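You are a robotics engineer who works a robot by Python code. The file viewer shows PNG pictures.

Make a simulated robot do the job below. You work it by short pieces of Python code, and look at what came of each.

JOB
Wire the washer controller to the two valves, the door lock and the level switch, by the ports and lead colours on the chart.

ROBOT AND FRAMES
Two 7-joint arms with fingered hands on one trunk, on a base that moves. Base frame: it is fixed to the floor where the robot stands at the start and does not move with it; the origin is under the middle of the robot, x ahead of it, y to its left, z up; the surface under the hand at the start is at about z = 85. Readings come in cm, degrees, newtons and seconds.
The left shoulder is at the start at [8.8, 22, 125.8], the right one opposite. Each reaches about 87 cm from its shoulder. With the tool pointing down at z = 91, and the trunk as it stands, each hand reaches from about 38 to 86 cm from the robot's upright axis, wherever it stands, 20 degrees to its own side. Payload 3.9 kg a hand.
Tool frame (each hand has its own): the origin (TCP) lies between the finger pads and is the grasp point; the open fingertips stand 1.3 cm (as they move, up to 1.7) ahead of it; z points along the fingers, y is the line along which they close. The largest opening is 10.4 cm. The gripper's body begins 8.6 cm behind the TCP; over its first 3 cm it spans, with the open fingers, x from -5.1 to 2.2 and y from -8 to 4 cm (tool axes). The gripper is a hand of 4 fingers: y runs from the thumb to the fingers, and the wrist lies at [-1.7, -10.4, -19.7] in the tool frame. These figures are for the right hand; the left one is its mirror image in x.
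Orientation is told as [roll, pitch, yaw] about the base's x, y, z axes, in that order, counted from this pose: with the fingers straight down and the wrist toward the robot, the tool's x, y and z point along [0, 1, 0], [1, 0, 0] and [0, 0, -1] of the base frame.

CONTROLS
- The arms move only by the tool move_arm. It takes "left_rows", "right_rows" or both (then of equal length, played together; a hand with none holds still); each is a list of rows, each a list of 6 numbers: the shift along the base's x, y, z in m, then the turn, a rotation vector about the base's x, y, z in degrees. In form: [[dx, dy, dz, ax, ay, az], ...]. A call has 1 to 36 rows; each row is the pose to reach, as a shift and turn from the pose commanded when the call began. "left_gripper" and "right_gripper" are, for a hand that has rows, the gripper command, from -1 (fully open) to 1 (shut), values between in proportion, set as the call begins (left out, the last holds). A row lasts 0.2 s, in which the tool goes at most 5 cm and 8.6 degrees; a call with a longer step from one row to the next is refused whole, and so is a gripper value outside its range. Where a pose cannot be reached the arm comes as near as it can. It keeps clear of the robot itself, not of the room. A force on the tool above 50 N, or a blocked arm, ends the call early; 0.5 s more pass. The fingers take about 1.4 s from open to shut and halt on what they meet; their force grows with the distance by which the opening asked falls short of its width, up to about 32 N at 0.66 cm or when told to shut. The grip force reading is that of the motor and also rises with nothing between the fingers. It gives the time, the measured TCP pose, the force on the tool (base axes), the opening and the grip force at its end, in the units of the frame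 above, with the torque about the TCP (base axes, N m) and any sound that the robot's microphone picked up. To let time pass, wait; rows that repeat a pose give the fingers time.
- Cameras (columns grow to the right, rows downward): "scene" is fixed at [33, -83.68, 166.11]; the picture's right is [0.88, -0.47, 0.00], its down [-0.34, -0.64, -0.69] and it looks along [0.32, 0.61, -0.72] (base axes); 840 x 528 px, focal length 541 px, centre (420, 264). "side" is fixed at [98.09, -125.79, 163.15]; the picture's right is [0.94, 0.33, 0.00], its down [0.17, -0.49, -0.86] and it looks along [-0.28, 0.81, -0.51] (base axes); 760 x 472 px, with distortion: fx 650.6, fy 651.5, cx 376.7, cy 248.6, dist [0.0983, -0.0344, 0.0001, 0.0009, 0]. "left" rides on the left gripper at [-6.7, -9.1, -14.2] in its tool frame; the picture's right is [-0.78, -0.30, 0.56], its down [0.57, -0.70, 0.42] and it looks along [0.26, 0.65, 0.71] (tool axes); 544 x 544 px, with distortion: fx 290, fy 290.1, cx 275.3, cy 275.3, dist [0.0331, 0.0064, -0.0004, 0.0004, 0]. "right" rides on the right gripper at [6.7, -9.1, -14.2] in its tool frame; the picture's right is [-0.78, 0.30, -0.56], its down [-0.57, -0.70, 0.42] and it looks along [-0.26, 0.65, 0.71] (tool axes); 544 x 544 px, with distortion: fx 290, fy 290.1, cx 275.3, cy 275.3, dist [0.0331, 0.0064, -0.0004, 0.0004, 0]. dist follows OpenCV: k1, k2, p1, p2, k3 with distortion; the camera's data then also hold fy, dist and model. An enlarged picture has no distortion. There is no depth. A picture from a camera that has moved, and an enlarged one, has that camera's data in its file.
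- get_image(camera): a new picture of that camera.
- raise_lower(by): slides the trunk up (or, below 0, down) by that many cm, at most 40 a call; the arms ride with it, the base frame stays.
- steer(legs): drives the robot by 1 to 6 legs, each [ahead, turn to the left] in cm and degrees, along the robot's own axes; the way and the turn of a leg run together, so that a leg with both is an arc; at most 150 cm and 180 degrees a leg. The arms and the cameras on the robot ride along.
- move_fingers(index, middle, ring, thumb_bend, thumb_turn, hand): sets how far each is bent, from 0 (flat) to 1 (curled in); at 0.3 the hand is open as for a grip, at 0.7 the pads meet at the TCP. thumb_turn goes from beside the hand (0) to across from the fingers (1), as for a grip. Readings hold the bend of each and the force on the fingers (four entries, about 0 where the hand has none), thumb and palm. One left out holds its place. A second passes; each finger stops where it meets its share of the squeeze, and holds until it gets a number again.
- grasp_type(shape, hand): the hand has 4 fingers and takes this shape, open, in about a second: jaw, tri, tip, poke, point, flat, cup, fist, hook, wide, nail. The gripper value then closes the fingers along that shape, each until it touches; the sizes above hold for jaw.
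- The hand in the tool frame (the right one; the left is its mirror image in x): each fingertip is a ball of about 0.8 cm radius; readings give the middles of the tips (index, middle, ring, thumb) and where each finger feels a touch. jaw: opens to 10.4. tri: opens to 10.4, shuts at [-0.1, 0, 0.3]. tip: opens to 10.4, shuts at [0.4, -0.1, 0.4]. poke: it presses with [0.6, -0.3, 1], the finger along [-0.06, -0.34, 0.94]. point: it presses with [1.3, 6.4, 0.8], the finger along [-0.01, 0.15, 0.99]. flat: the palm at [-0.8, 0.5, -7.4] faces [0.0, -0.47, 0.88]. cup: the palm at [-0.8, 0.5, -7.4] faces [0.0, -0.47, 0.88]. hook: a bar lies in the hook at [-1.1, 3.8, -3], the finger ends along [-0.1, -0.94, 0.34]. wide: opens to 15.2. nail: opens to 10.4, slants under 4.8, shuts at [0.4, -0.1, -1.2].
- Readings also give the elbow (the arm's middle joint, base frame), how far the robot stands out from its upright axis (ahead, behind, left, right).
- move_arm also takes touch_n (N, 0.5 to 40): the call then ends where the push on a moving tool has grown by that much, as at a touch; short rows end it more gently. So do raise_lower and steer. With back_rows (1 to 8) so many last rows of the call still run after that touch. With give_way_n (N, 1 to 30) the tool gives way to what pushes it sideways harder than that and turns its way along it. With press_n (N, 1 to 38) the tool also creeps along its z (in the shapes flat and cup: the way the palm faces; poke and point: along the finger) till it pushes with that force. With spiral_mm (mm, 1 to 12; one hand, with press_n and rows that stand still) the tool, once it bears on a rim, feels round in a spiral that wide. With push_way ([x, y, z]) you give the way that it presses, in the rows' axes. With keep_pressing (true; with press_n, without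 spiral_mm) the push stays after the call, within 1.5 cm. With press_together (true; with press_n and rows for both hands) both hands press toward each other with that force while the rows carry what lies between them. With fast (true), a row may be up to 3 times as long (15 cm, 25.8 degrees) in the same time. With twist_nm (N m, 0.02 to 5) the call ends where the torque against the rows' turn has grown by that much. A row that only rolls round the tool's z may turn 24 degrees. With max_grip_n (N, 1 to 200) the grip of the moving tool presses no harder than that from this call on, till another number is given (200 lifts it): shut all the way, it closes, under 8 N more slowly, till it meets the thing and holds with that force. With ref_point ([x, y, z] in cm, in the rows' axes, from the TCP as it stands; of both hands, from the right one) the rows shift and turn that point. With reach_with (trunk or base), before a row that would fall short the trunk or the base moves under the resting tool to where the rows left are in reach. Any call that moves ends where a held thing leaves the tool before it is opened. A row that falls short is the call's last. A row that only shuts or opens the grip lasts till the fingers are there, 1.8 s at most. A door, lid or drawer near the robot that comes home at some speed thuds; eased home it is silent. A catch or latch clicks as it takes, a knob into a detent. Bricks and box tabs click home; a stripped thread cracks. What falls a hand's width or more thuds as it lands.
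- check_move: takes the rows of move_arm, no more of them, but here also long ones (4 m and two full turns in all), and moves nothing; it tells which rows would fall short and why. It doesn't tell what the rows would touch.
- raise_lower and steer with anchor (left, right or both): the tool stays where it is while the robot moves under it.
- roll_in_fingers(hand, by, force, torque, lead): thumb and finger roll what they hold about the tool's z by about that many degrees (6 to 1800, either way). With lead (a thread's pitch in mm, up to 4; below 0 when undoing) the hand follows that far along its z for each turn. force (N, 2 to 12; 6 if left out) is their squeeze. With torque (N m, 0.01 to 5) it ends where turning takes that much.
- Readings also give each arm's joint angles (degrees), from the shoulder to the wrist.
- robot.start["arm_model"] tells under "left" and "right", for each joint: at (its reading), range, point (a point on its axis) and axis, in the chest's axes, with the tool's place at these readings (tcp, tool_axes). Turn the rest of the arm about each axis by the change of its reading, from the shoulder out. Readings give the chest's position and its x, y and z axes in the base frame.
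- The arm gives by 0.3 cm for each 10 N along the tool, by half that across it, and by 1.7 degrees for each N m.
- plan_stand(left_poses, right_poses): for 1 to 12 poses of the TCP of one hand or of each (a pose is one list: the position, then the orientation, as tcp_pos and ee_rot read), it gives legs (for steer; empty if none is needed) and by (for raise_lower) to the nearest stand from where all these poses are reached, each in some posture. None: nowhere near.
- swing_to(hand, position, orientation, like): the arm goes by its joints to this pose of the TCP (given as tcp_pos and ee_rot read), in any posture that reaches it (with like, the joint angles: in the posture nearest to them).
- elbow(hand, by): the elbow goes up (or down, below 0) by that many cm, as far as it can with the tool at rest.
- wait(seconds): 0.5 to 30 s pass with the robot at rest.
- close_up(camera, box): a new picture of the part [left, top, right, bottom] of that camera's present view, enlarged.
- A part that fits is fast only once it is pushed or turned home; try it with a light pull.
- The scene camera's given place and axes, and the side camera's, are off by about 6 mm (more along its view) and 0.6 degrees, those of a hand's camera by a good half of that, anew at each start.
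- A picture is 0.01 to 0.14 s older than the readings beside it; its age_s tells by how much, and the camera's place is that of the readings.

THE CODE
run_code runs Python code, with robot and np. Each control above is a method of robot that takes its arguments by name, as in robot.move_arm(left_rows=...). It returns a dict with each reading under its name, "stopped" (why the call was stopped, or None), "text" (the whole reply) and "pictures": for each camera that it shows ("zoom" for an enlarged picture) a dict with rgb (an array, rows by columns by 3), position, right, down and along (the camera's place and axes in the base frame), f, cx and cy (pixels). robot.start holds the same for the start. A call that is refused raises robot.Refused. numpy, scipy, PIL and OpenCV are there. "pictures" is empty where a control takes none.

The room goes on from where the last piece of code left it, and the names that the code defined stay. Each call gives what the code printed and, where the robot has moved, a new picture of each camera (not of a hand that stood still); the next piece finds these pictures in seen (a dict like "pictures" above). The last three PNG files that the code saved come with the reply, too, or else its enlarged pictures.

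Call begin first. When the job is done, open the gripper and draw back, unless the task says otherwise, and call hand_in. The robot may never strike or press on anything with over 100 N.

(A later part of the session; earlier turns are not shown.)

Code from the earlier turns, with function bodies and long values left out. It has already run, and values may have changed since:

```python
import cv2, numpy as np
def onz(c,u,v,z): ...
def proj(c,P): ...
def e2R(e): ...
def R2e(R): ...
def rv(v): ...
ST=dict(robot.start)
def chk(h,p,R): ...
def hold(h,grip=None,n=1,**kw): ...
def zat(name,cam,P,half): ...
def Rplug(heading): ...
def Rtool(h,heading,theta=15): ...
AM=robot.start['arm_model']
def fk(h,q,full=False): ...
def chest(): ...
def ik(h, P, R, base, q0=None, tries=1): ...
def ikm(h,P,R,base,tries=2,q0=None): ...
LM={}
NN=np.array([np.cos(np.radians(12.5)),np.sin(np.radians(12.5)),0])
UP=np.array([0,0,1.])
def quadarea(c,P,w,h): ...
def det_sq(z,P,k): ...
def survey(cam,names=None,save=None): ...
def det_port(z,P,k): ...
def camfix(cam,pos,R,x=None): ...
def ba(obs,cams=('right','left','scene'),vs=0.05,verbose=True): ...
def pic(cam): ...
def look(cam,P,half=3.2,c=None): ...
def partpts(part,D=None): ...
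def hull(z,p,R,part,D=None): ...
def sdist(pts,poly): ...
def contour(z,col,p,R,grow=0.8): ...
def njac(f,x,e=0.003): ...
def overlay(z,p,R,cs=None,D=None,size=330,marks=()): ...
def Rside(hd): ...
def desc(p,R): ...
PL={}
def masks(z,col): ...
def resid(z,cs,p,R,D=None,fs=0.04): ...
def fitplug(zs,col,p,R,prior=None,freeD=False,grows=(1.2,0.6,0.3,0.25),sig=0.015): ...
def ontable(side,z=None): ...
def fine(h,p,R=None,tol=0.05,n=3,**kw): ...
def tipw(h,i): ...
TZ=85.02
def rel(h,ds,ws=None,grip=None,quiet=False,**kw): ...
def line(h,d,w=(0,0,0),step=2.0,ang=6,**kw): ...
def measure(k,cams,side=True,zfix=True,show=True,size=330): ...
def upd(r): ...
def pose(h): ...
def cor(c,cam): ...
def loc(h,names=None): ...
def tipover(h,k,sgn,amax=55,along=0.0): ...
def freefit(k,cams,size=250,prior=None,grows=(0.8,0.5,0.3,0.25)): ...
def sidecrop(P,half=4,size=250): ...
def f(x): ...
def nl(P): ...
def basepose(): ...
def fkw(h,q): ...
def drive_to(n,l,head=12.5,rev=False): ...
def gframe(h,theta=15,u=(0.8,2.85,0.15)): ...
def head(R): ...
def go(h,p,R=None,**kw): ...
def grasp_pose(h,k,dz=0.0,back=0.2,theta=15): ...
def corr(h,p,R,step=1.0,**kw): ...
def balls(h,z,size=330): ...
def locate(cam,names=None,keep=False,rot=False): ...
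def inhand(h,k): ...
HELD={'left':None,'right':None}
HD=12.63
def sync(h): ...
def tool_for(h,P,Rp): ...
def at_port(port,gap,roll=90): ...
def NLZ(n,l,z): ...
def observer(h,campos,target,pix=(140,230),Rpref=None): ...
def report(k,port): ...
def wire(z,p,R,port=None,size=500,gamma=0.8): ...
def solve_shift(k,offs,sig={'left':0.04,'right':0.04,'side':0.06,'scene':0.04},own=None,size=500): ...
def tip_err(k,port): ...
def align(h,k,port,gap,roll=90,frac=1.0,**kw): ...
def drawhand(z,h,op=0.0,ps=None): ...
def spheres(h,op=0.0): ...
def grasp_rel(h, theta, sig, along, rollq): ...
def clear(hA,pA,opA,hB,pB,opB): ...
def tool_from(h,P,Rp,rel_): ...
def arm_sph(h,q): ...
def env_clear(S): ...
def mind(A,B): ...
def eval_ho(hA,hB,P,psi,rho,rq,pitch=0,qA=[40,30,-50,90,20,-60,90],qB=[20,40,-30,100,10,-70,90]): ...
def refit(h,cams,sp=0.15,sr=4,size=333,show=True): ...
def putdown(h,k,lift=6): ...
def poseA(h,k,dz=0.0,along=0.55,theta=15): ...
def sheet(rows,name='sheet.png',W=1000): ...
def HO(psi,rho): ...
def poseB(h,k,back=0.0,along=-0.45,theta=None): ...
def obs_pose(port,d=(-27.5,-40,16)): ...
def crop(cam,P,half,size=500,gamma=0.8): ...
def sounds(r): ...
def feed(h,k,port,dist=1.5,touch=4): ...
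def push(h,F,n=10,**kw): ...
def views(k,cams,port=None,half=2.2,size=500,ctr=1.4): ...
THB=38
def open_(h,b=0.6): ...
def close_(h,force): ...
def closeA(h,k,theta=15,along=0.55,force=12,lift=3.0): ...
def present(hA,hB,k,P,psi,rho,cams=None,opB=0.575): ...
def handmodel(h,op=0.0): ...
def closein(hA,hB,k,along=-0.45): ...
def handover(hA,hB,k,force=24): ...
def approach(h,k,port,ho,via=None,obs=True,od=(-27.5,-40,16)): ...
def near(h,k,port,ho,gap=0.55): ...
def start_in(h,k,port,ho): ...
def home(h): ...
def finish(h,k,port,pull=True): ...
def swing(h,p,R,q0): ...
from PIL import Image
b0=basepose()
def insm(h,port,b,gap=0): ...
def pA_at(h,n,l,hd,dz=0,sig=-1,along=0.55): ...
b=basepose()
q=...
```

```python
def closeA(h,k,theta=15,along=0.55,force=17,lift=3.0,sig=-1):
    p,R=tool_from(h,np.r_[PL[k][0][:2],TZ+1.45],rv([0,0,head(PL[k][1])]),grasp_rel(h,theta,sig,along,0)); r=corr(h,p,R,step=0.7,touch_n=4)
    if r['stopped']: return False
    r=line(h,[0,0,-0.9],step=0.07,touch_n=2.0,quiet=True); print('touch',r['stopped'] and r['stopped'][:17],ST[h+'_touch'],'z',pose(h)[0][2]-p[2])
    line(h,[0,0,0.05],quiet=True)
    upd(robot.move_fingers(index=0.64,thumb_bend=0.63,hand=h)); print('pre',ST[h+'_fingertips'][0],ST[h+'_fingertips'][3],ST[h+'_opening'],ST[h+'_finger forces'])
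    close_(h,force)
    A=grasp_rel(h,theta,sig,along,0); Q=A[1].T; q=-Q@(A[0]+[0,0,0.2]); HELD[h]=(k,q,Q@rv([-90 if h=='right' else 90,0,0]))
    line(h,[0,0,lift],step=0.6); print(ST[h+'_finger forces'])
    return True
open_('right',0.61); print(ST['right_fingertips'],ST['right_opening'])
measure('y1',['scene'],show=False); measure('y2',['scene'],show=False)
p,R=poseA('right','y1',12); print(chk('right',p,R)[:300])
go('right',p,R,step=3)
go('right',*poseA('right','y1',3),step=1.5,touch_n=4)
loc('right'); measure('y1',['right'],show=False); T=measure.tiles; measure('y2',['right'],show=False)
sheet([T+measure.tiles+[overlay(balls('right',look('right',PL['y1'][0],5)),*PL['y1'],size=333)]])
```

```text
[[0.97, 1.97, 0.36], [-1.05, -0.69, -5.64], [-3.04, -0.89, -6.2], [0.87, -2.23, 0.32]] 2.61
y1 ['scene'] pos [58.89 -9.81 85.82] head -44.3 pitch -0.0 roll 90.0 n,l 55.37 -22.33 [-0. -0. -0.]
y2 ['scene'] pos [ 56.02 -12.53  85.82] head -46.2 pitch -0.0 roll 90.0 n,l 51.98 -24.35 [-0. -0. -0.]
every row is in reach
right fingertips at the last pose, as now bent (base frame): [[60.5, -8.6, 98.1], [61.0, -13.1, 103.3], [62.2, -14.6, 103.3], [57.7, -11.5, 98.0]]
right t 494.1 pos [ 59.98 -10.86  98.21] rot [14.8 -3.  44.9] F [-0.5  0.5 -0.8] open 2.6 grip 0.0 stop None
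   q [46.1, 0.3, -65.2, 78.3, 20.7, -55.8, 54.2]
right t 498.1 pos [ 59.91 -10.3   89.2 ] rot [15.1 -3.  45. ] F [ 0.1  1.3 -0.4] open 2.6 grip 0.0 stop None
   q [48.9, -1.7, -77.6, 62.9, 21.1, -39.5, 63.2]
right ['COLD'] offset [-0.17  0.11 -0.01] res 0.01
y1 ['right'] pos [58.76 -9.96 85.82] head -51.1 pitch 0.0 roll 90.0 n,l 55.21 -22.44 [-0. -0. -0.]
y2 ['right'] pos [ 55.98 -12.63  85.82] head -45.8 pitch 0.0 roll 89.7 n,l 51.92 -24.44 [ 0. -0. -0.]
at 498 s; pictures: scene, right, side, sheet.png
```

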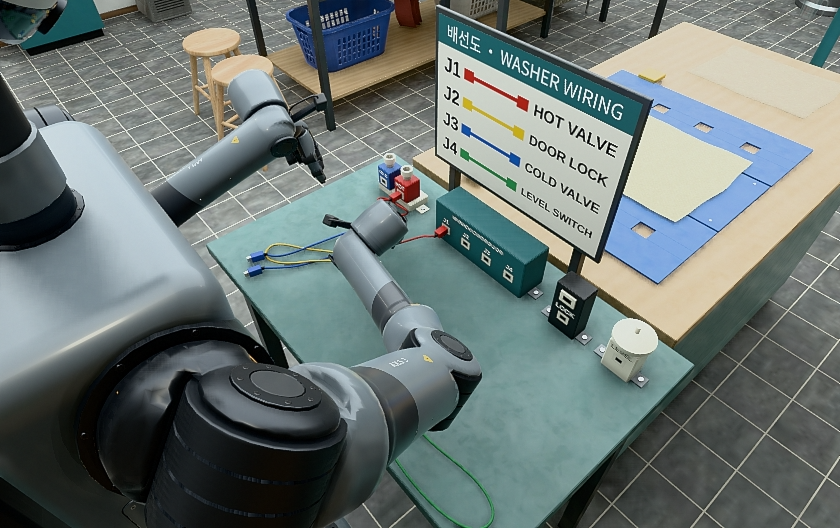

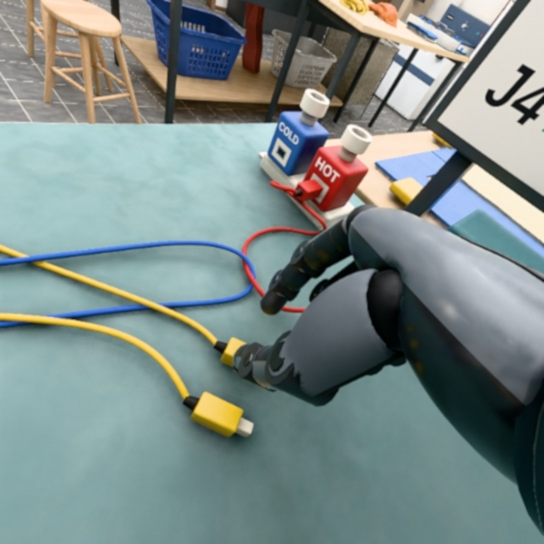

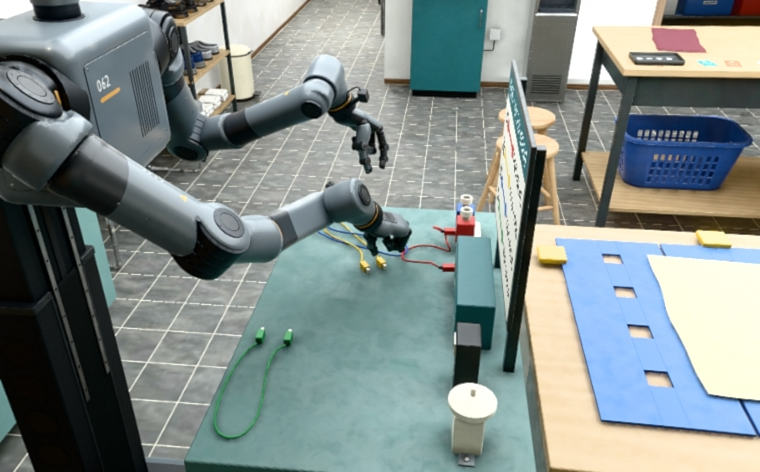

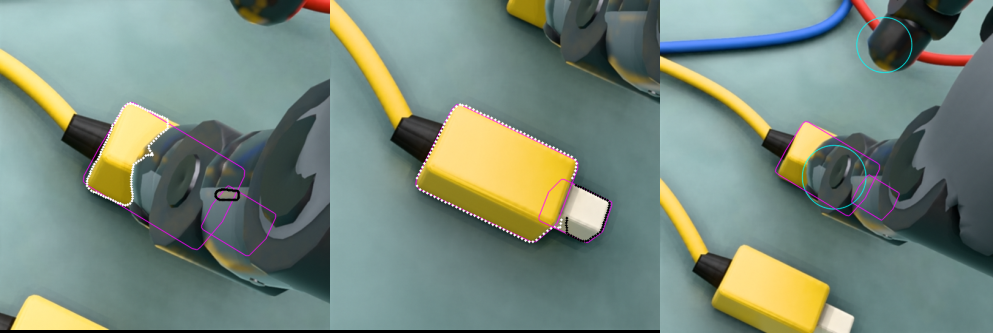

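```python
PL['y1']=(NLZ(55.31,-22.42,85.82),Rside(-44.2))
c=cor(pic('right'),'right')
for uv in((244,255),(250,278),(262,293),(285,309),(302,310),(255,280),(240,297)):
    print(uv,nl(onz(c,*uv,TZ+0.2)).round(1))
p,R=poseA('right','y1',0)
for i in(0,3): print(nl(p+R@np.array(ST['right_fingertips'][i])).round(2))
z=robot.close_up(camera='side',box=[340,200,480,287])['pictures']['zoom']
cs=cor(z,'side'); im=z['rgb'].copy()
for i in(0,3):
    P=p+R@np.array(ST['right_fingertips'][i]); u,v=proj(cs,P); cv2.circle(im,(int(u),int(v)),int(0.8*cs['f']/((P-cs['position'])@cs['along'])),(0,255,255),1)
Image.fromarray(im).save('a.png')
```

```text
(244, 255) [ 61.1 -14.3  85.2]
(250, 278) [ 60.  -16.7  85.2]
(262, 293) [ 60.1 -18.4  85.2]
(285, 309) [ 60.9 -20.6  85.2]
(302, 310) [ 62.3 -21.5  85.2]
(255, 280) [ 60.3 -17.1  85.2]
(240, 297) [ 58.1 -17.9  85.2]
[ 57.33 -21.55  86.13]
[ 53.85 -23.89  85.91]
at 498 s; pictures: a.png
```

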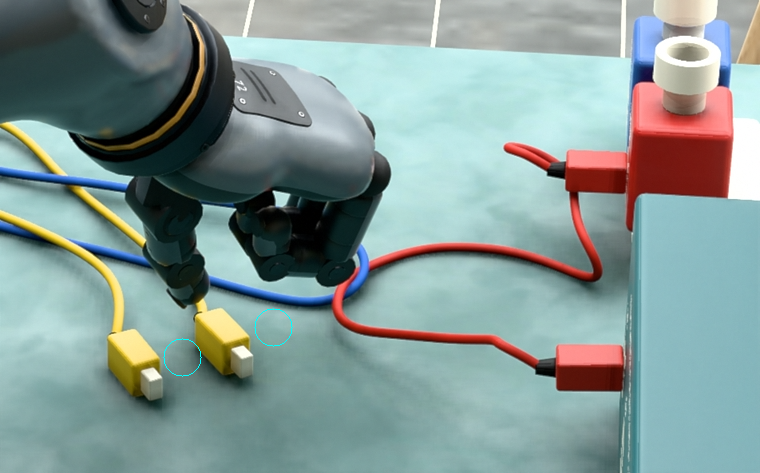

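```python
ok=closeA('right','y1'); print(ok)
if ok:
    loc('right'); loc('left'); refit('right',['right','left','side'],sp=0.3,sr=8)
```

```text
right t 499.6 pos [ 60.16 -10.97  86.38] rot [15.1 -3.  45. ] F [-0.2 -0.6 -0.2] open 2.6 grip 0.1 stop None
touch stopped in row 6  [None, None, None, [0.31, -2.39, 1.42]] z -0.1683388827656387
pre [0.81, 1.64, 0.4] [0.91, -1.92, 0.36] 1.99 [0.1, 0.0, 0.0, 0.0, 0.0, 0.1]
right closed [11.2, 0.0, 0.0, 0.0, 11.2, 0.0] [0.84, 1.78, 0.34] [0.75, -0.64, 0.1] [0.62, 1.0, 1.0, 0.67, 0.97] 0.92
right t 506.1 pos [ 59.97 -10.92  89.48] rot [15.3 -3.4 44.9] F [ 0.6  0.3 -0.8] open 0.92 grip 11.1 stop None
[11.2, 0.1, 0.1, 0.0, 11.0, 0.0]
True
right ['COLD'] offset [-0.01  0.02  0.02] res 0.0
left ['COLD'] offset [ 0.09 -0.07  0.01] res 0.0
y1 pos [59.36 -9.39 89.03] head -39.4 pitch -0.2 roll -105.7 [ 0.   -0.05 -0.03  0.03  0.02  0.01 -0.03  0.    0.02]
in hand [1.26 0.59 0.9 ]
at 506 s; pictures: scene, right, side, sheet.png
```

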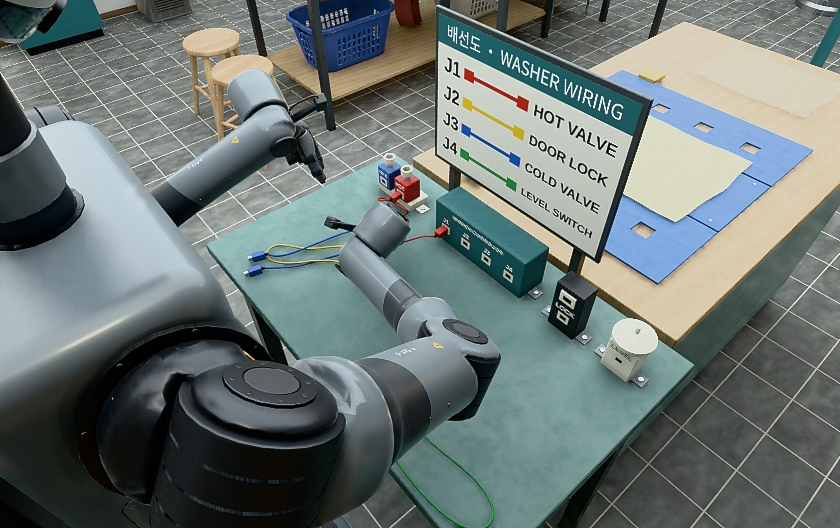

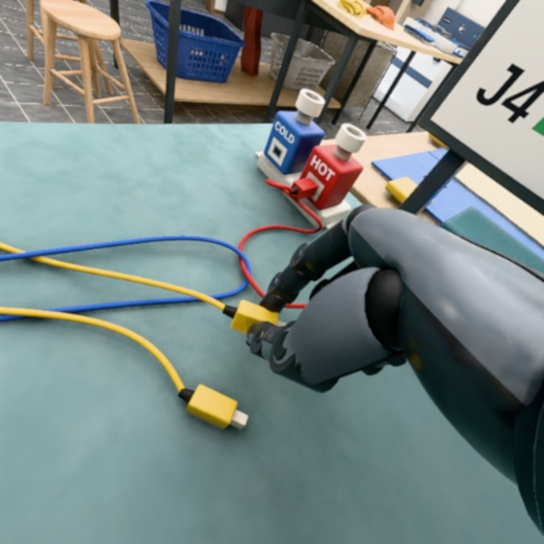

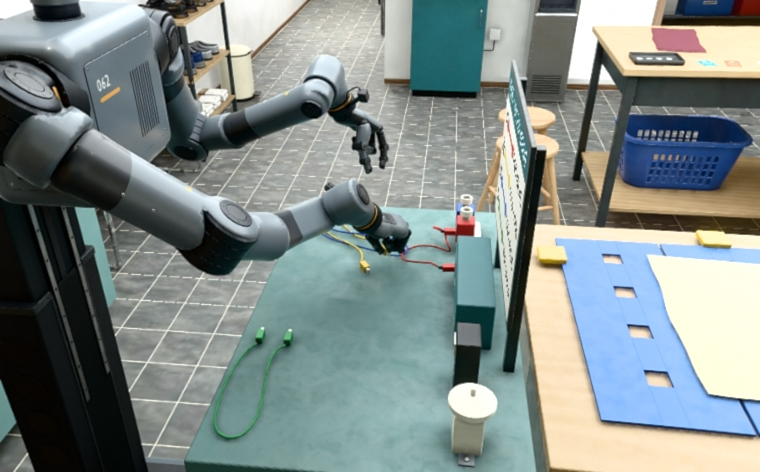

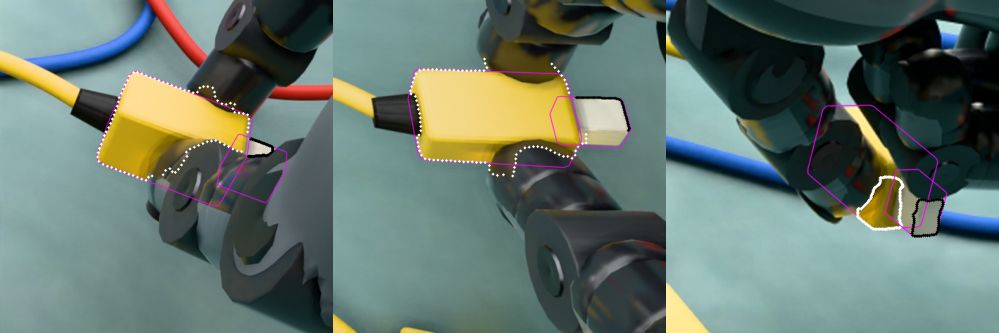

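```python
present('right','left','y1',NLZ(56,-28,95.5),-62,-45)
```

```text
every row is in reach
right t 507.0 pos [ 60.01 -10.88  92.37] rot [15.3 -3.4 44.9] F [ 0.9  0.4 -0.3] open 0.92 grip 11.1 stop None
   q [55.2, 4.0, -82.4, 71.1, 24.4, -41.4, 70.4]
right t 510.1 pos [ 60.69 -16.82  95.06] rot [ 26.8 -63.5  14.8] F [ 0.  -0.4  0.1] open 0.9 grip 11.2 stop None
   q [31.0, 4.8, -82.9, 55.9, -90.9, -63.2, 147.9]
[-0.36, -0.22, 0.03, 0.77, 1.62, 3.45]
every row is in reach
left t 513.5 pos [ 64.23  -7.21 102.48] rot [-36.   42.5  30.6] F [-0.3  0.   0. ] open 3.59 grip 0.0 stop None
   q [20.1, 28.8, 6.4, 92.4, 55.0, -102.5, 51.7]
left t 517.6 pos [ 61.25 -12.24  97.12] rot [-36.   42.5  30.6] F [ 0.2  0.1 -0.7] open 3.59 grip 0.0 stop None
   q [10.1, 23.7, 2.4, 100.7, 50.4, -97.3, 53.2]
right ['rL', 'yL', 'bL', 'J2', 'J3', 'J4'] offset [ 0.04 -0.05  0.04] res 0.03
left ['COLD', 'J2', 'J3', 'J4'] offset [ 0.03 -0.03  0.19] res 0.03
y1 pos [ 60.79 -15.19  95.4 ] head -63.0 pitch 1.0 roll -44.0 [ 0.01 -0.02 -0.   -0.02  0.   -0.  ]
in hand [1.26 0.49 0.97]
[[-0.89, 2.52, 0.41], [1.08, -0.73, -5.66], [3.03, -0.96, -6.09], [-0.9, -2.69, 0.3]] [11.0, 0.1, 0.1, 0.1, 11.3, 0.0]
at 518 s; pictures: scene, right, left, side, sheet.png
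```

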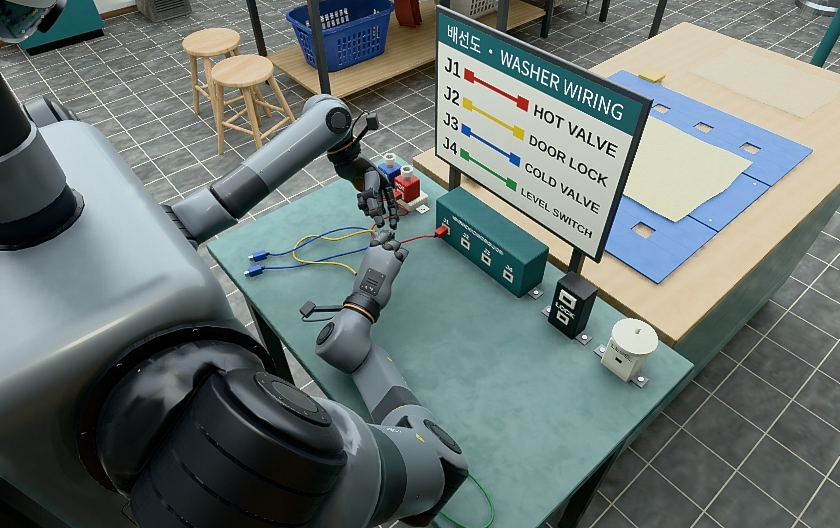

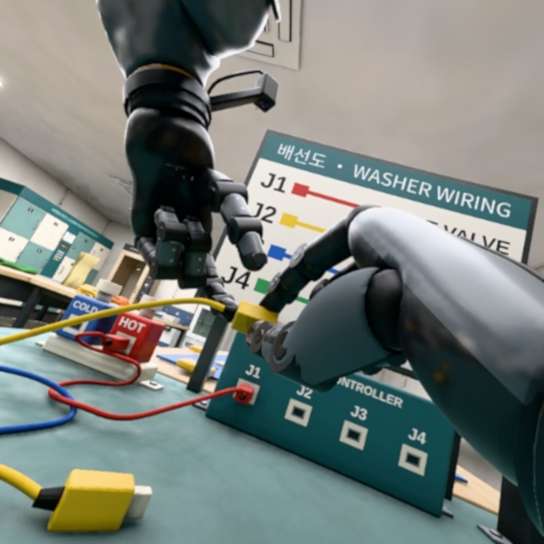

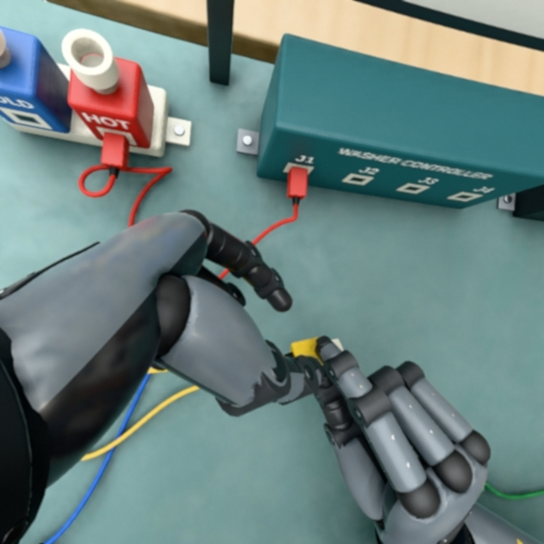

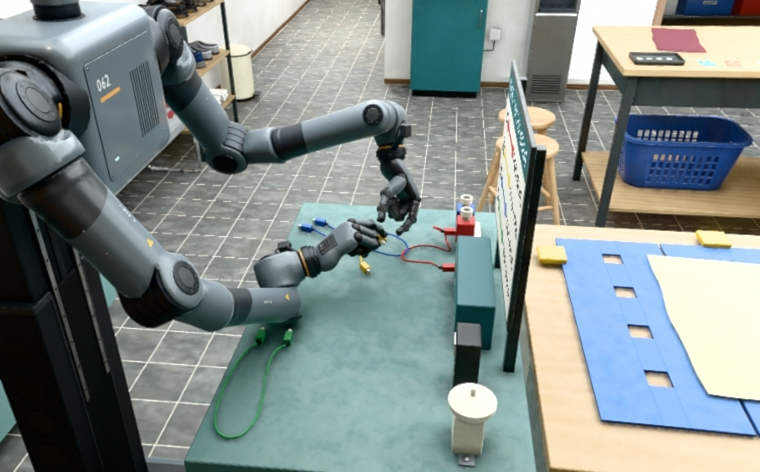

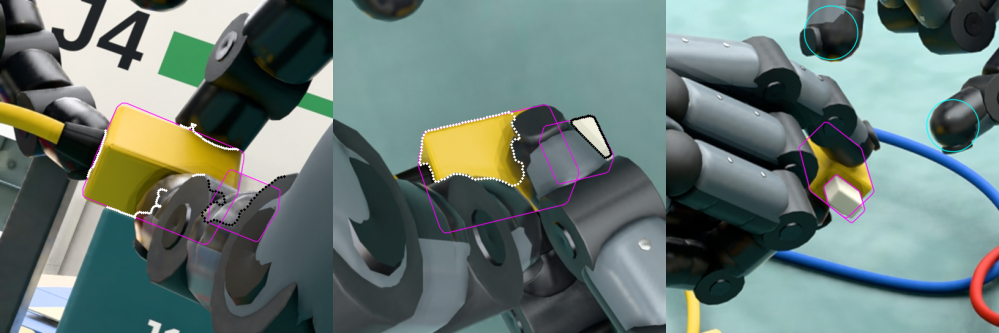

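```python
print(env_clear(np.vstack(arm_sph('right',ST['right_joint angles']))).round(1))
e=closein('right','left','y1')
```

```text
[ 3.7 14.5 18.9 25.4 33.7 21.9]
[(0.08, 1, 11), (0.01, 1, 11), (0.06, 1, 11), (0.51, 1, 11)]
at 518 s; pictures: none, as the robot has not moved
```

```python
k='y1'
print('A tips in plug frame',[PL[k][1].T@(tipw('right',i)-PL[k][0]) for i in(0,3)])
for along in(-0.45,-0.55,-0.65):
    for op in(2.6,3.0,3.6,4.2):
        a,ra,ia=spheres('right',None); bb,rb,ib=spheres('left',op); pA=pose('right')
        out=[]
        for bk in(0,0.5,1,2):
            c=clear('right',pose('right'),None,'left',poseB('left',k,bk,along),op); out.append((round(float(c[0]),2),int(c[1]),int(c[2])))
        print(along,op,out)
```

```text
A tips in plug frame [array([ 0.71, -0.77,  0.96]), array([ 0.67, -0.5 , -1.32])]
-0.45 2.6 [(0.07, 1, 11), (0.0, 1, 11), (0.06, 1, 11), (0.51, 1, 11)]
-0.45 3.0 [(0.08, 1, 11), (0.01, 1, 11), (0.07, 1, 11), (0.51, 1, 11)]
-0.45 3.6 [(0.14, 1, 11), (0.06, 1, 11), (0.12, 1, 11), (0.54, 1, 11)]
-0.45 4.2 [(0.23, 1, 11), (0.15, 1, 11), (0.18, 1, 11), (0.58, 1, 11)]
-0.55 2.6 [(0.15, 1, 11), (0.09, 1, 11), (0.16, 1, 11), (0.61, 1, 11)]
-0.55 3.0 [(0.16, 1, 11), (0.1, 1, 11), (0.17, 1, 11), (0.61, 1, 11)]
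-0.55 3.6 [(0.21, 1, 11), (0.15, 1, 11), (0.21, 1, 11), (0.64, 1, 11)]
-0.55 4.2 [(0.3, 1, 11), (0.24, 1, 11), (0.28, 1, 11), (0.67, 1, 11)]
-0.65 2.6 [(0.23, 1, 11), (0.19, 1, 11), (0.26, 1, 11), (0.7, 1, 11)]
-0.65 3.0 [(0.24, 1, 11), (0.19, 1, 11), (0.26, 1, 11), (0.71, 1, 11)]
-0.65 3.6 [(0.29, 1, 11), (0.24, 1, 11), (0.31, 1, 11), (0.74, 1, 11)]
-0.65 4.2 [(0.38, 1, 11), (0.33, 1, 11), (0.38, 1, 11), (0.77, 1, 11)]
at 518 s; pictures: none, as the robot has not moved
```

```python
e=closein('right','left','y1',along=-0.56)
```

```text
[(0.17, 1, 11), (0.11, 1, 11), (0.17, 1, 11), (0.62, 1, 11)]
left t 520.2 pos [ 60.02 -13.89  95.16] rot [-34.9  41.2  30.4] F [ 1.1 -0.3  0. ] open 3.59 grip 0.1 stop None
None [10.9, 0.0, 0.0, 0.0, 11.2, 0.1]
right ['rL', 'yL', 'bL', 'J2', 'J3', 'J4'] offset [ 0.01 -0.04  0.04] res 0.05
left ['J2', 'J3', 'J4'] offset [-0.12 -0.15 -0.05] res 0.02
y1 pos [ 60.79 -15.2   95.41] head -63.2 pitch 2.3 roll -44.0 [ 0.01 -0.03 -0.   -0.02  0.01 -0.  ]
in hand [1.23 0.51 0.98]
err in plug frame [-0.06 -0.13 -0.21]
at 520 s; pictures: scene, left, side, sheet.png
```

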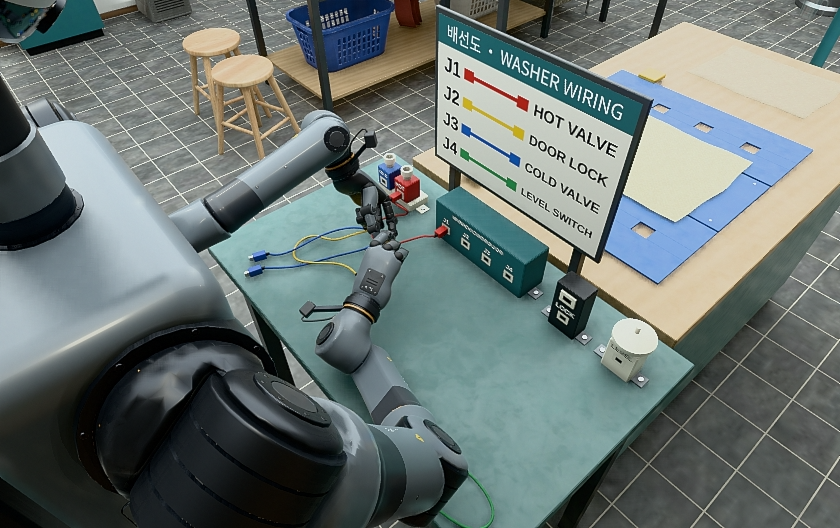

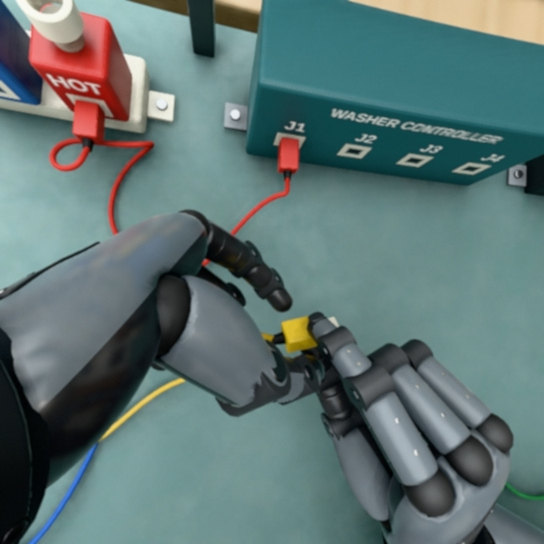

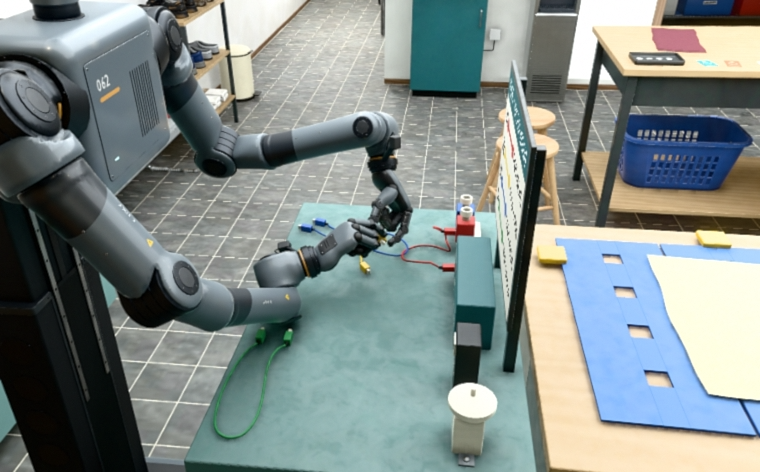

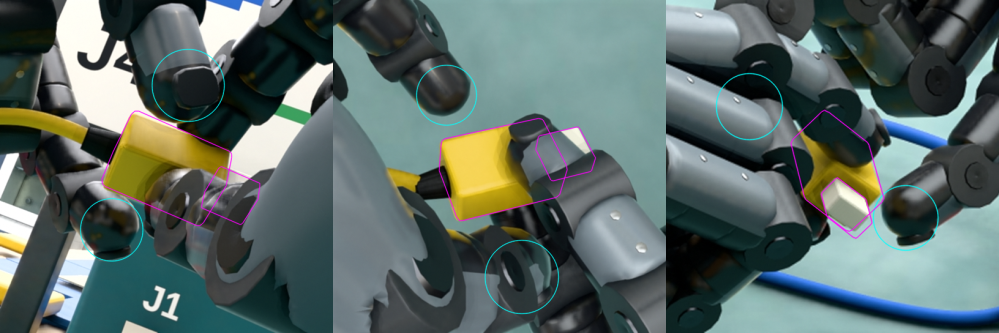

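```python
line('left',PL['y1'][1]@(-e),touch_n=3)
ok=handover('right','left','y1'); print(ok)
```

```text
left t 520.7 pos [ 60.3  -13.89  95.17] rot [-35.   41.3  30.2] F [-0.3  0.3  0.2] open 3.59 grip 0.2 stop None
[-0.8, 1.98, 0.41] [-0.78, -2.25, 0.34] [0.1, 0.0, 0.0, 0.1, 0.0, 0.0]
left closed [11.3, 0.0, 0.1, 0.0, 16.1, 0.1] [-0.79, 1.62, 0.45] [-0.55, -1.03, 0.27] [0.64, 1.0, 1.0, 0.67, 0.98] 1.17
[-2.4, -2.9, 3.1] | A [11.0, 0.0, 0.1, 0.0, 10.8, 0.0]
left [14.0, 0.0, 0.0, 0.0, 13.8, 0.0] 3.02 None
right t 527.8 pos [ 59.37 -23.61  97.03] rot [ 26.4 -63.3  15.1] F [ 0.4  0.1 -0.5] open 3.06 grip 0.0 stop None
left [14.0, 0.0, 0.1, 0.0, 13.8, 0.0] [-0.8, 1.82, 0.47] [-0.56, -0.91, 0.18]
right ['rL', 'yL', 'bL', 'gL', 'J2', 'J3', 'J4', 'LOCK'] offset [-0.07  0.24  0.09] res 0.08
left ['J2', 'J3', 'J4'] offset [-0.03 -0.1  -0.03] res 0.02
y1 pos [ 61.17 -14.87  94.98] head -71.1 pitch -9.0 roll -46.8 [ 0.03 -0.01  0.   -0.01  0.01  0.   -0.02 -0.01 -0.01]
in hand [-1.19  0.41  0.58]
tips in plug frame [array([-0.7 ,  1.3 ,  0.02]), array([-0.38, -1.43, -0.19])]
True
at 528 s; pictures: scene, right, left, side, sheet.png
```

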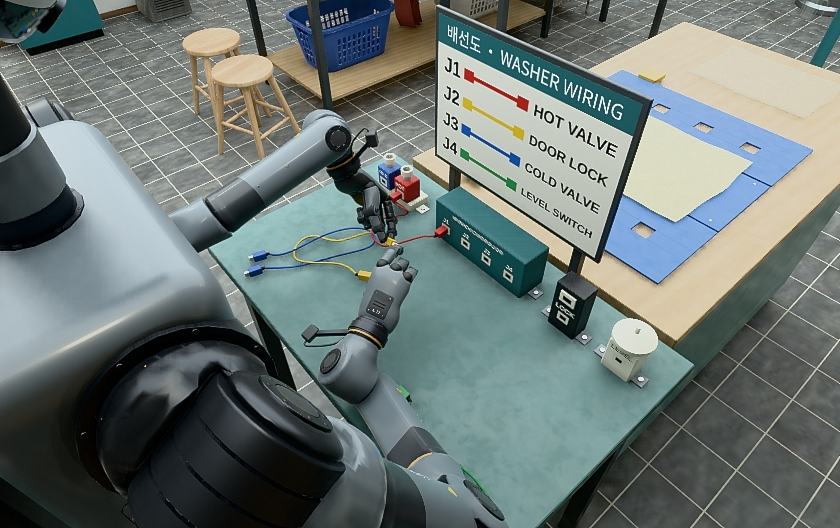

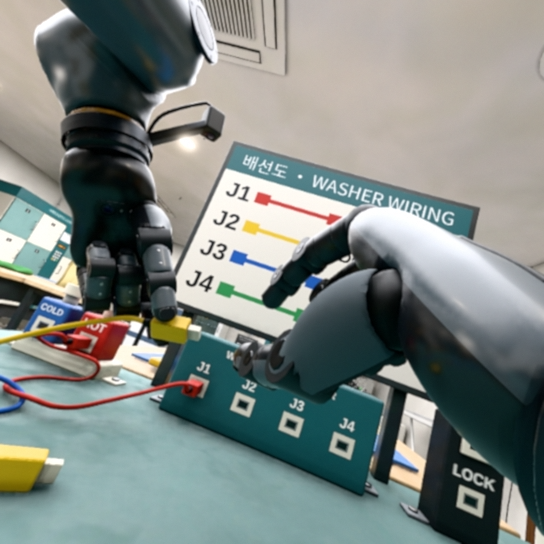

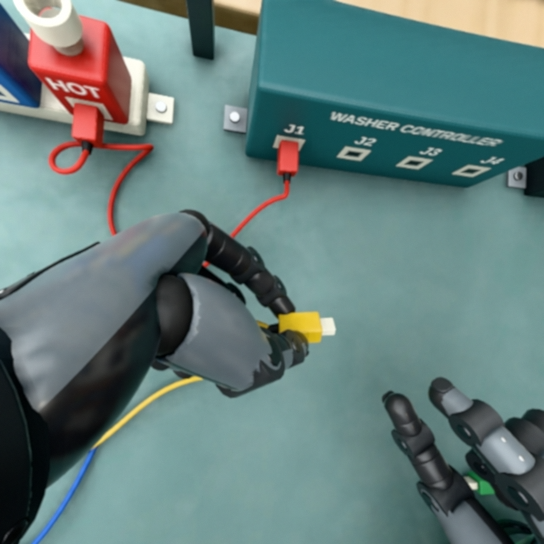

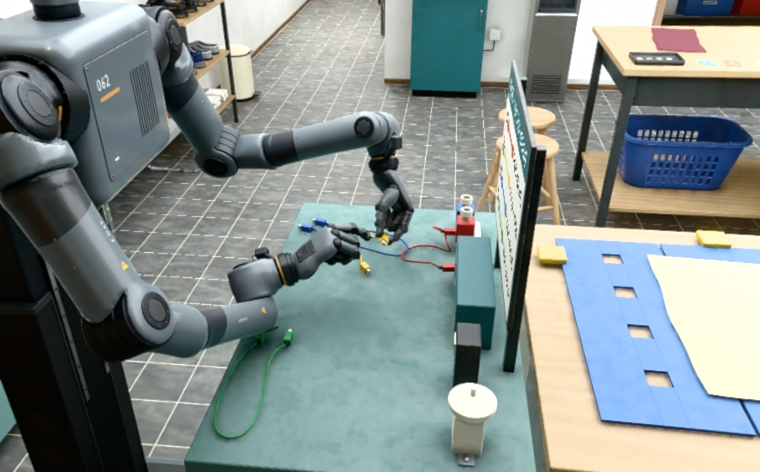

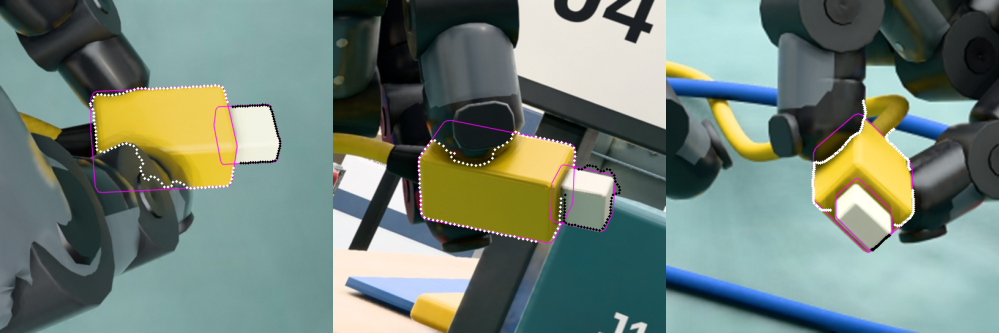

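```python
def plug_clear(h,port,others,gap=-0.9):
    p,R=tool_for(h,*at_port(port,gap,0)); a,ra,ia=spheres(h,0.5); W=p+a@R.T; out={}
    for o in others:
        pts=np.array([LM[o]-NN*t for t in np.linspace(0.5,7,14)]); rr=np.r_[[0.95]*6,[0.4]*8]
        out[o]=round(float((np.linalg.norm(W[:,None]-pts[None],axis=2)-ra[:,None]-rr[None]).min()),1)
    return out,env_clear(np.c_[W,ra]).round(1)
print(plug_clear('left','J2',['J1']))
line('right',UP*4,step=1.5)
approach('left','y1','J2','right')
```

```text
({'J1': 3.0}, array([ 3. ,  0.4, 14.9,  9.5, 17.2,  7.9]))
right t 528.8 pos [ 59.22 -23.19 100.77] rot [ 26.4 -63.3  15.1] F [-0.6  0.   0.5] open 3.06 grip 0.0 stop None
[ 59.66 -67.26  97.54] right hand would fall short: row 3 (row 3: joint 7 at its end (1 is at the shoulder); short by 9.2 cm and 10.0 degrees; another posture of the arm reaches the last pose; with reach_with the robot look
right t 531.4 pos [ 68.93 -44.63  98.57] rot [ 13.1 -43.5  40.8] F [0.5 0.7 0.3] open 3.06 grip 0.1 stop None
SHORT 9.1 chest axes: [[0.9765, 0.2157, 0.0003], [-0.2157, 0.9765, 0.0], [-0.0003, 0.0, 1.0]]
   q [48.6, 68.4, -94.7, 100.2, -90.8, -37.4, 172.7]
every row is in reach
left t 536.1 pos [ 68.29 -20.02  91.81] rot [-37.   -6.1 117.1] F [ 0.  -0.3 -0.6] open 1.19 grip 14.3 stop None
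   q [18.9, 1.3, -40.1, 71.1, -38.6, -103.7, 154.5]
left t 538.3 pos [ 71.8  -18.9   88.61] rot [-37.   -6.1 117. ] F [-0.4  0.6 -0.4] open 1.19 grip 14.1 stop None
   q [25.9, -1.2, -38.5, 55.8, -35.5, -96.5, 159.2]
left ['J2', 'J3'] offset [ 0.06  0.09 -0.01] res 0.01
right ['rL', 'rR', 'yL', 'yR', 'bR', 'J4', 'LOCK', 'LEVEL'] offset [0.03 0.04 0.  ] res 0.08
y1 pos [ 73.07 -18.24  89.05] head 10.5 pitch -1.4 roll -1.7 [-0.04  0.08  0.1   0.08 -0.13 -0.05 -0.06 -0.04 -0.03]
in hand [-1.39  0.11  0.38]
tip rel port n,l,z [-1.95 -0.17  0.06] yaw err -2.1 pitch -1.4 roll -1.7
[14.0, 0.0, 0.0, 0.1, 14.0, 0.0]
at 538 s; pictures: scene, right, left, side, sheet.png
```

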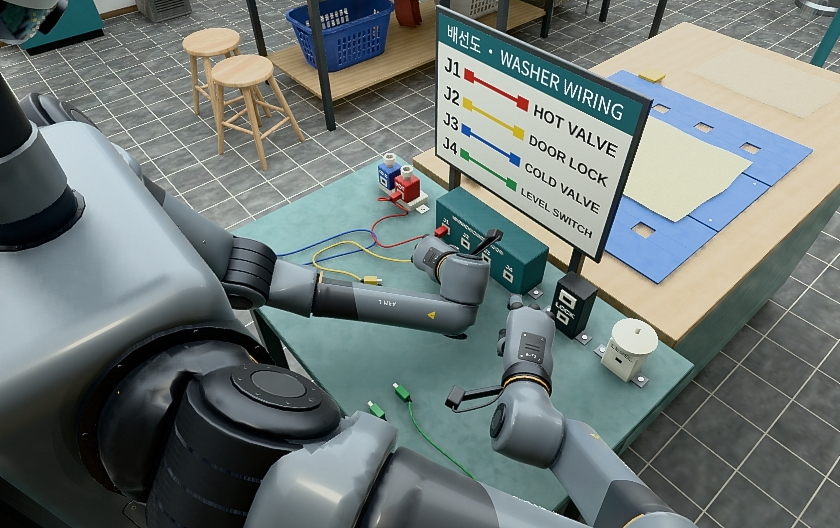

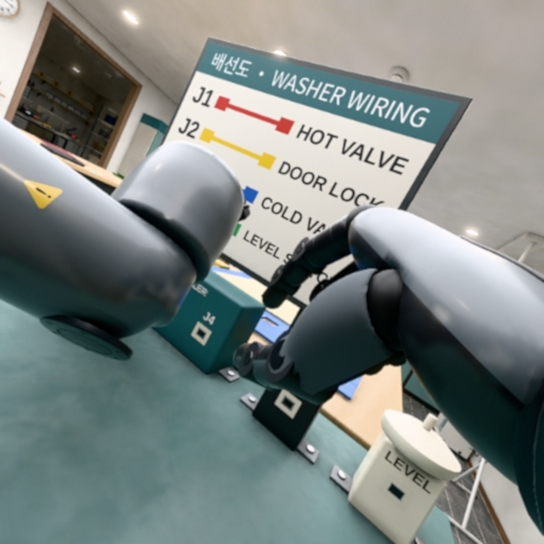

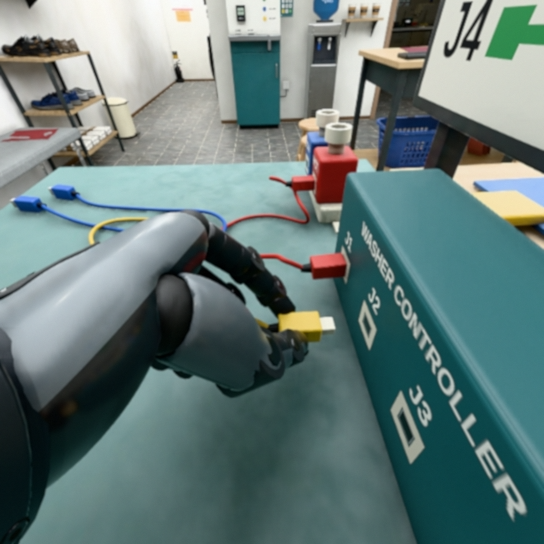

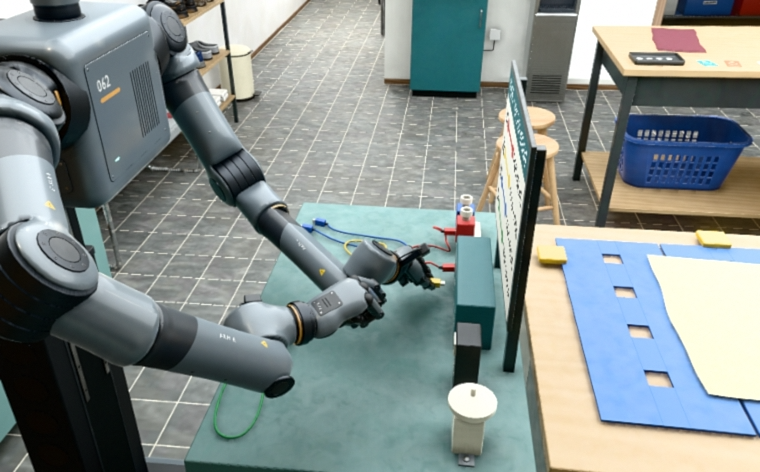

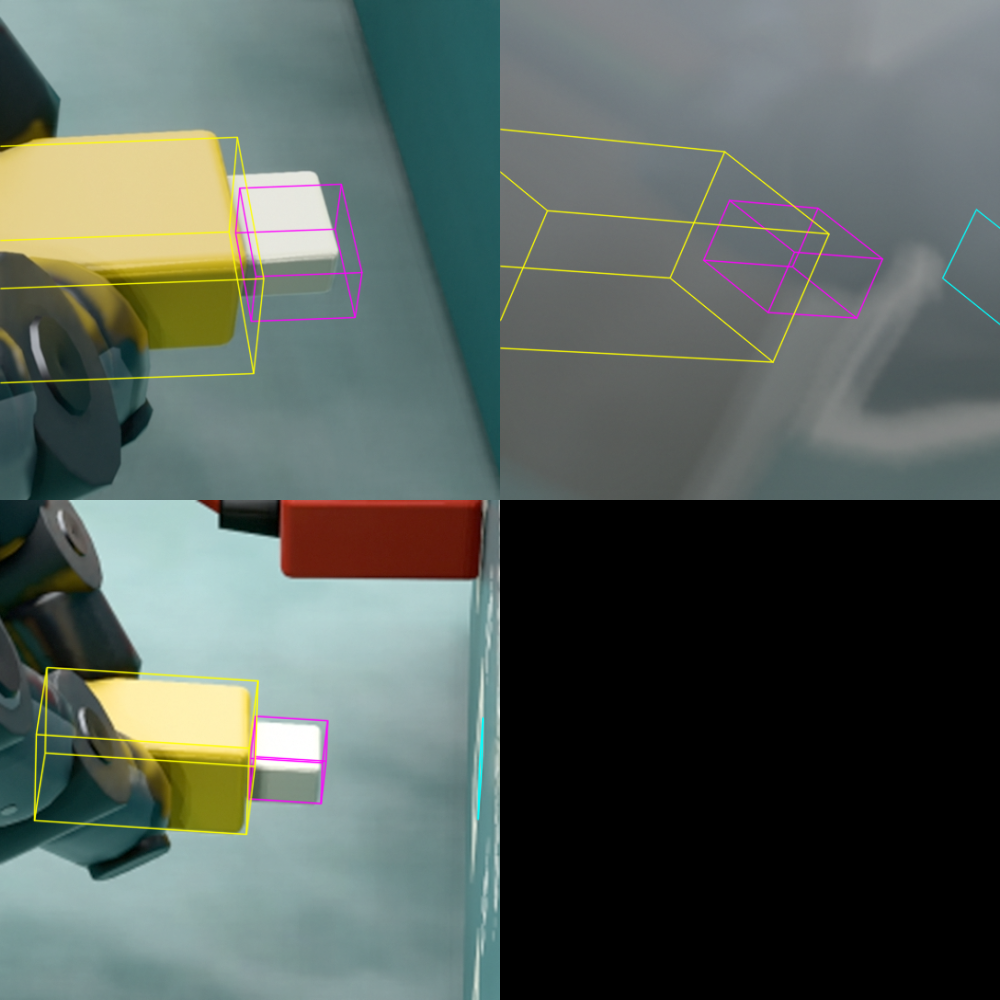

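```python
def seg_clear(a,b,S):
    d=b-a; t=np.clip((S[:,:3]-a)@d/(d@d),0,1); return (np.linalg.norm(S[:,:3]-(a+t[:,None]*d),axis=1)-S[:,3]).min()
def find_obs(ho,h,port,qh,base=None,top=8):
    b=basepose() if base is None else base; s=1 if ho=='right' else -1
    aH,sH=arm_sph(h,qh); SH=np.vstack([aH,sH]); P=LM[port]; res=[]
    for az in(20,35,50,65,80):
        for el in(15,25,35,45,55,65):
            for D in(34,44):
                d=NLZ(-np.cos(np.radians(az))*np.cos(np.radians(el)),-s*np.sin(np.radians(az))*np.cos(np.radians(el)),np.sin(np.radians(el)))
                C=P+d*D
                vis=min(seg_clear(C,P-NN*0.8+d*3,SH),seg_clear(C,P+d*3,SH))
                if vis<0.4: continue
                for Rp in(e2R([0,-15,HD+s*30]),e2R([0,-15,HD-s*15])):
                    p,R=observer(ho,C,P,pix=(140,230) if s>0 else (410,230),Rpref=Rp)
                    m,q=ikm(ho,p,R,b,q0=[12,40,-21,120,25,-80,40])
                    if m<10: continue
                    aO,sO=arm_sph(ho,q); SO=np.vstack([aO,sO]); ec=env_clear(SO).min(); ac=mind(SO,SH)
                    if ec>3.5 and ac>4: res.append((az,el,D,round(vis,1),round(m),round(ec,1),round(ac,1),p,R,q))
    for r in res: print(r[:7],nl(r[7]).round(0),r[9].round(0))
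    return res
RES=find_obs('right','left','J2',ST['left_joint angles'])
```

```text
(20, 55, 44, np.float64(2.3), 26, np.float64(14.4), np.float64(5.1)) [ 60. -48. 113.] [ 62.  38. -66. 117.  33. -89.  60.]
(20, 65, 44, np.float64(3.2), 30, np.float64(8.8), np.float64(7.9)) [ 65. -46. 115.] [ 78.  35. -70. 101.  54. -85.  53.]
(20, 65, 44, np.float64(3.2), 26, np.float64(14.2), np.float64(5.7)) [ 59. -47. 113.] [ 76.  41. -72. 113.  58. -89.  95.]
(35, 55, 44, np.float64(2.7), 29, np.float64(11.1), np.float64(5.4)) [ 63. -51. 112.] [ 51.  41. -54. 115.  35. -80.  45.]
(35, 65, 44, np.float64(3.2), 32, np.float64(6.5), np.float64(7.3)) [ 67. -49. 114.] [ 68.  35. -59.  99.  52. -83.  41.]
(35, 65, 44, np.float64(3.2), 28, np.float64(12.0), np.float64(5.2)) [ 61. -50. 112.] [ 64.  43. -61. 111.  56. -87.  83.]
(50, 45, 44, np.float64(0.5), 30, np.float64(9.8), np.float64(5.6)) [ 65. -56. 107.] [ 25.  32. -30. 114.  33. -68.  16.]
(50, 55, 44, np.float64(1.8), 37, np.float64(6.8), np.float64(6.2)) [ 67. -54. 111.] [ 46.  38. -43. 107.  45. -74.  28.]
(50, 65, 44, np.float64(3.3), 30, np.float64(9.0), np.float64(5.5)) [ 64. -52. 111.] [ 60.  42. -54. 105.  60. -85.  71.]
(65, 35, 44, np.float64(1.9), 46, np.float64(4.4), np.float64(10.3)) [ 69. -60. 102.] [ 27.  41. -29.  98.  67. -48.  -8.]
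(65, 55, 44, np.float64(0.5), 39, np.float64(6.8), np.float64(6.4)) [ 66. -57. 107.] [ 43.  41. -39. 101.  60. -76.  49.]
(65, 65, 44, np.float64(3.5), 33, np.float64(5.6), np.float64(6.2)) [ 66. -53. 111.] [ 61.  41. -52.  95.  68. -82.  60.]
at 538 s; pictures: none, as the robot has not moved
```

```python
def swing_chk(h,q1,other=True):
    q0=np.array(ST[h+'_joint angles']); ho='left' if h=='right' else 'right'; SO=np.vstack(arm_sph(ho,ST[ho+'_joint angles'])); e=[];a=[]
    for t in np.linspace(0,1,15):
        S=np.vstack(arm_sph(h,q0+(np.array(q1)-q0)*t)); e.append(env_clear(S).min()); a.append(mind(S,SO))
    print('swing clear env',round(min(e),1),'arm',round(min(a),1)); return min(e),min(a)
line('right',NLZ(-6,-6,14),step=2.5,touch_n=5); print(ST['right_joint angles'])
o=RES[5]; pO,RO,qO=o[7:]
p1=pO+NLZ(-7,-14,4); m,q1=ikm('right',p1,RO,basepose(),q0=qO); print(m,q1.round(0))
e,a=swing_chk('right',q1)
if e>5 and a>3:
    swing('right',p1,RO,q1)
    go('right',pO,RO,step=2,touch_n=4)
    loc('right'); loc('left')
    refit('left',['left','right','side'],size=333,show=False,sr=2,sp=0.3); report('y1','J2')
    sheet([views('y1',['left','right','side'],'J2',size=500)])
```

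```text
right t 543.1 pos [ 65.91 -49.06 107.68] rot [ 12.5 -43.5  40.7] F [-0.4  0.4  0.5] open 3.06 grip 0.1 stop None
[48.3, 89.2, -89.4, 120.6, -89.9, -32.5, 172.7]
8.814242258577877 [ 45.  68. -39. 135.  65. -89.  75.]
swing clear env 9.1 arm 8.3
swing 9 None [44.0, 67.5, -38.1, 135.3, 64.3, -90.0, 74.8]
right t 553.7 pos [ 70.44 -35.1  111.87] rot [ 6.3 14.5 10. ] F [-0.8 -0.3  0.2] open 3.06 grip 0.1 stop None
   q [59.9, 38.8, -56.4, 110.0, 51.9, -91.0, 79.3]
right ['yR', 'bR', 'gL', 'gR', 'J2', 'J3'] offset [-0.   -0.08  0.1 ] res 0.04
left ['J2', 'J3'] offset [ 0.04  0.08 -0.  ] res 0.01
y1 pos [ 72.96 -17.73  88.65] head 11.6 pitch -0.7 roll -3.2 [-0.   -0.   -0.    0.02 -0.03  0.01 -0.03 -0.01 -0.  ]
in hand [-1.19  0.48  0.88]
tip rel port n,l,z [-1.95  0.39 -0.37] yaw err -1.0 pitch -0.7 roll -3.2
at 554 s; pictures: scene, right, side, sheet.png
```

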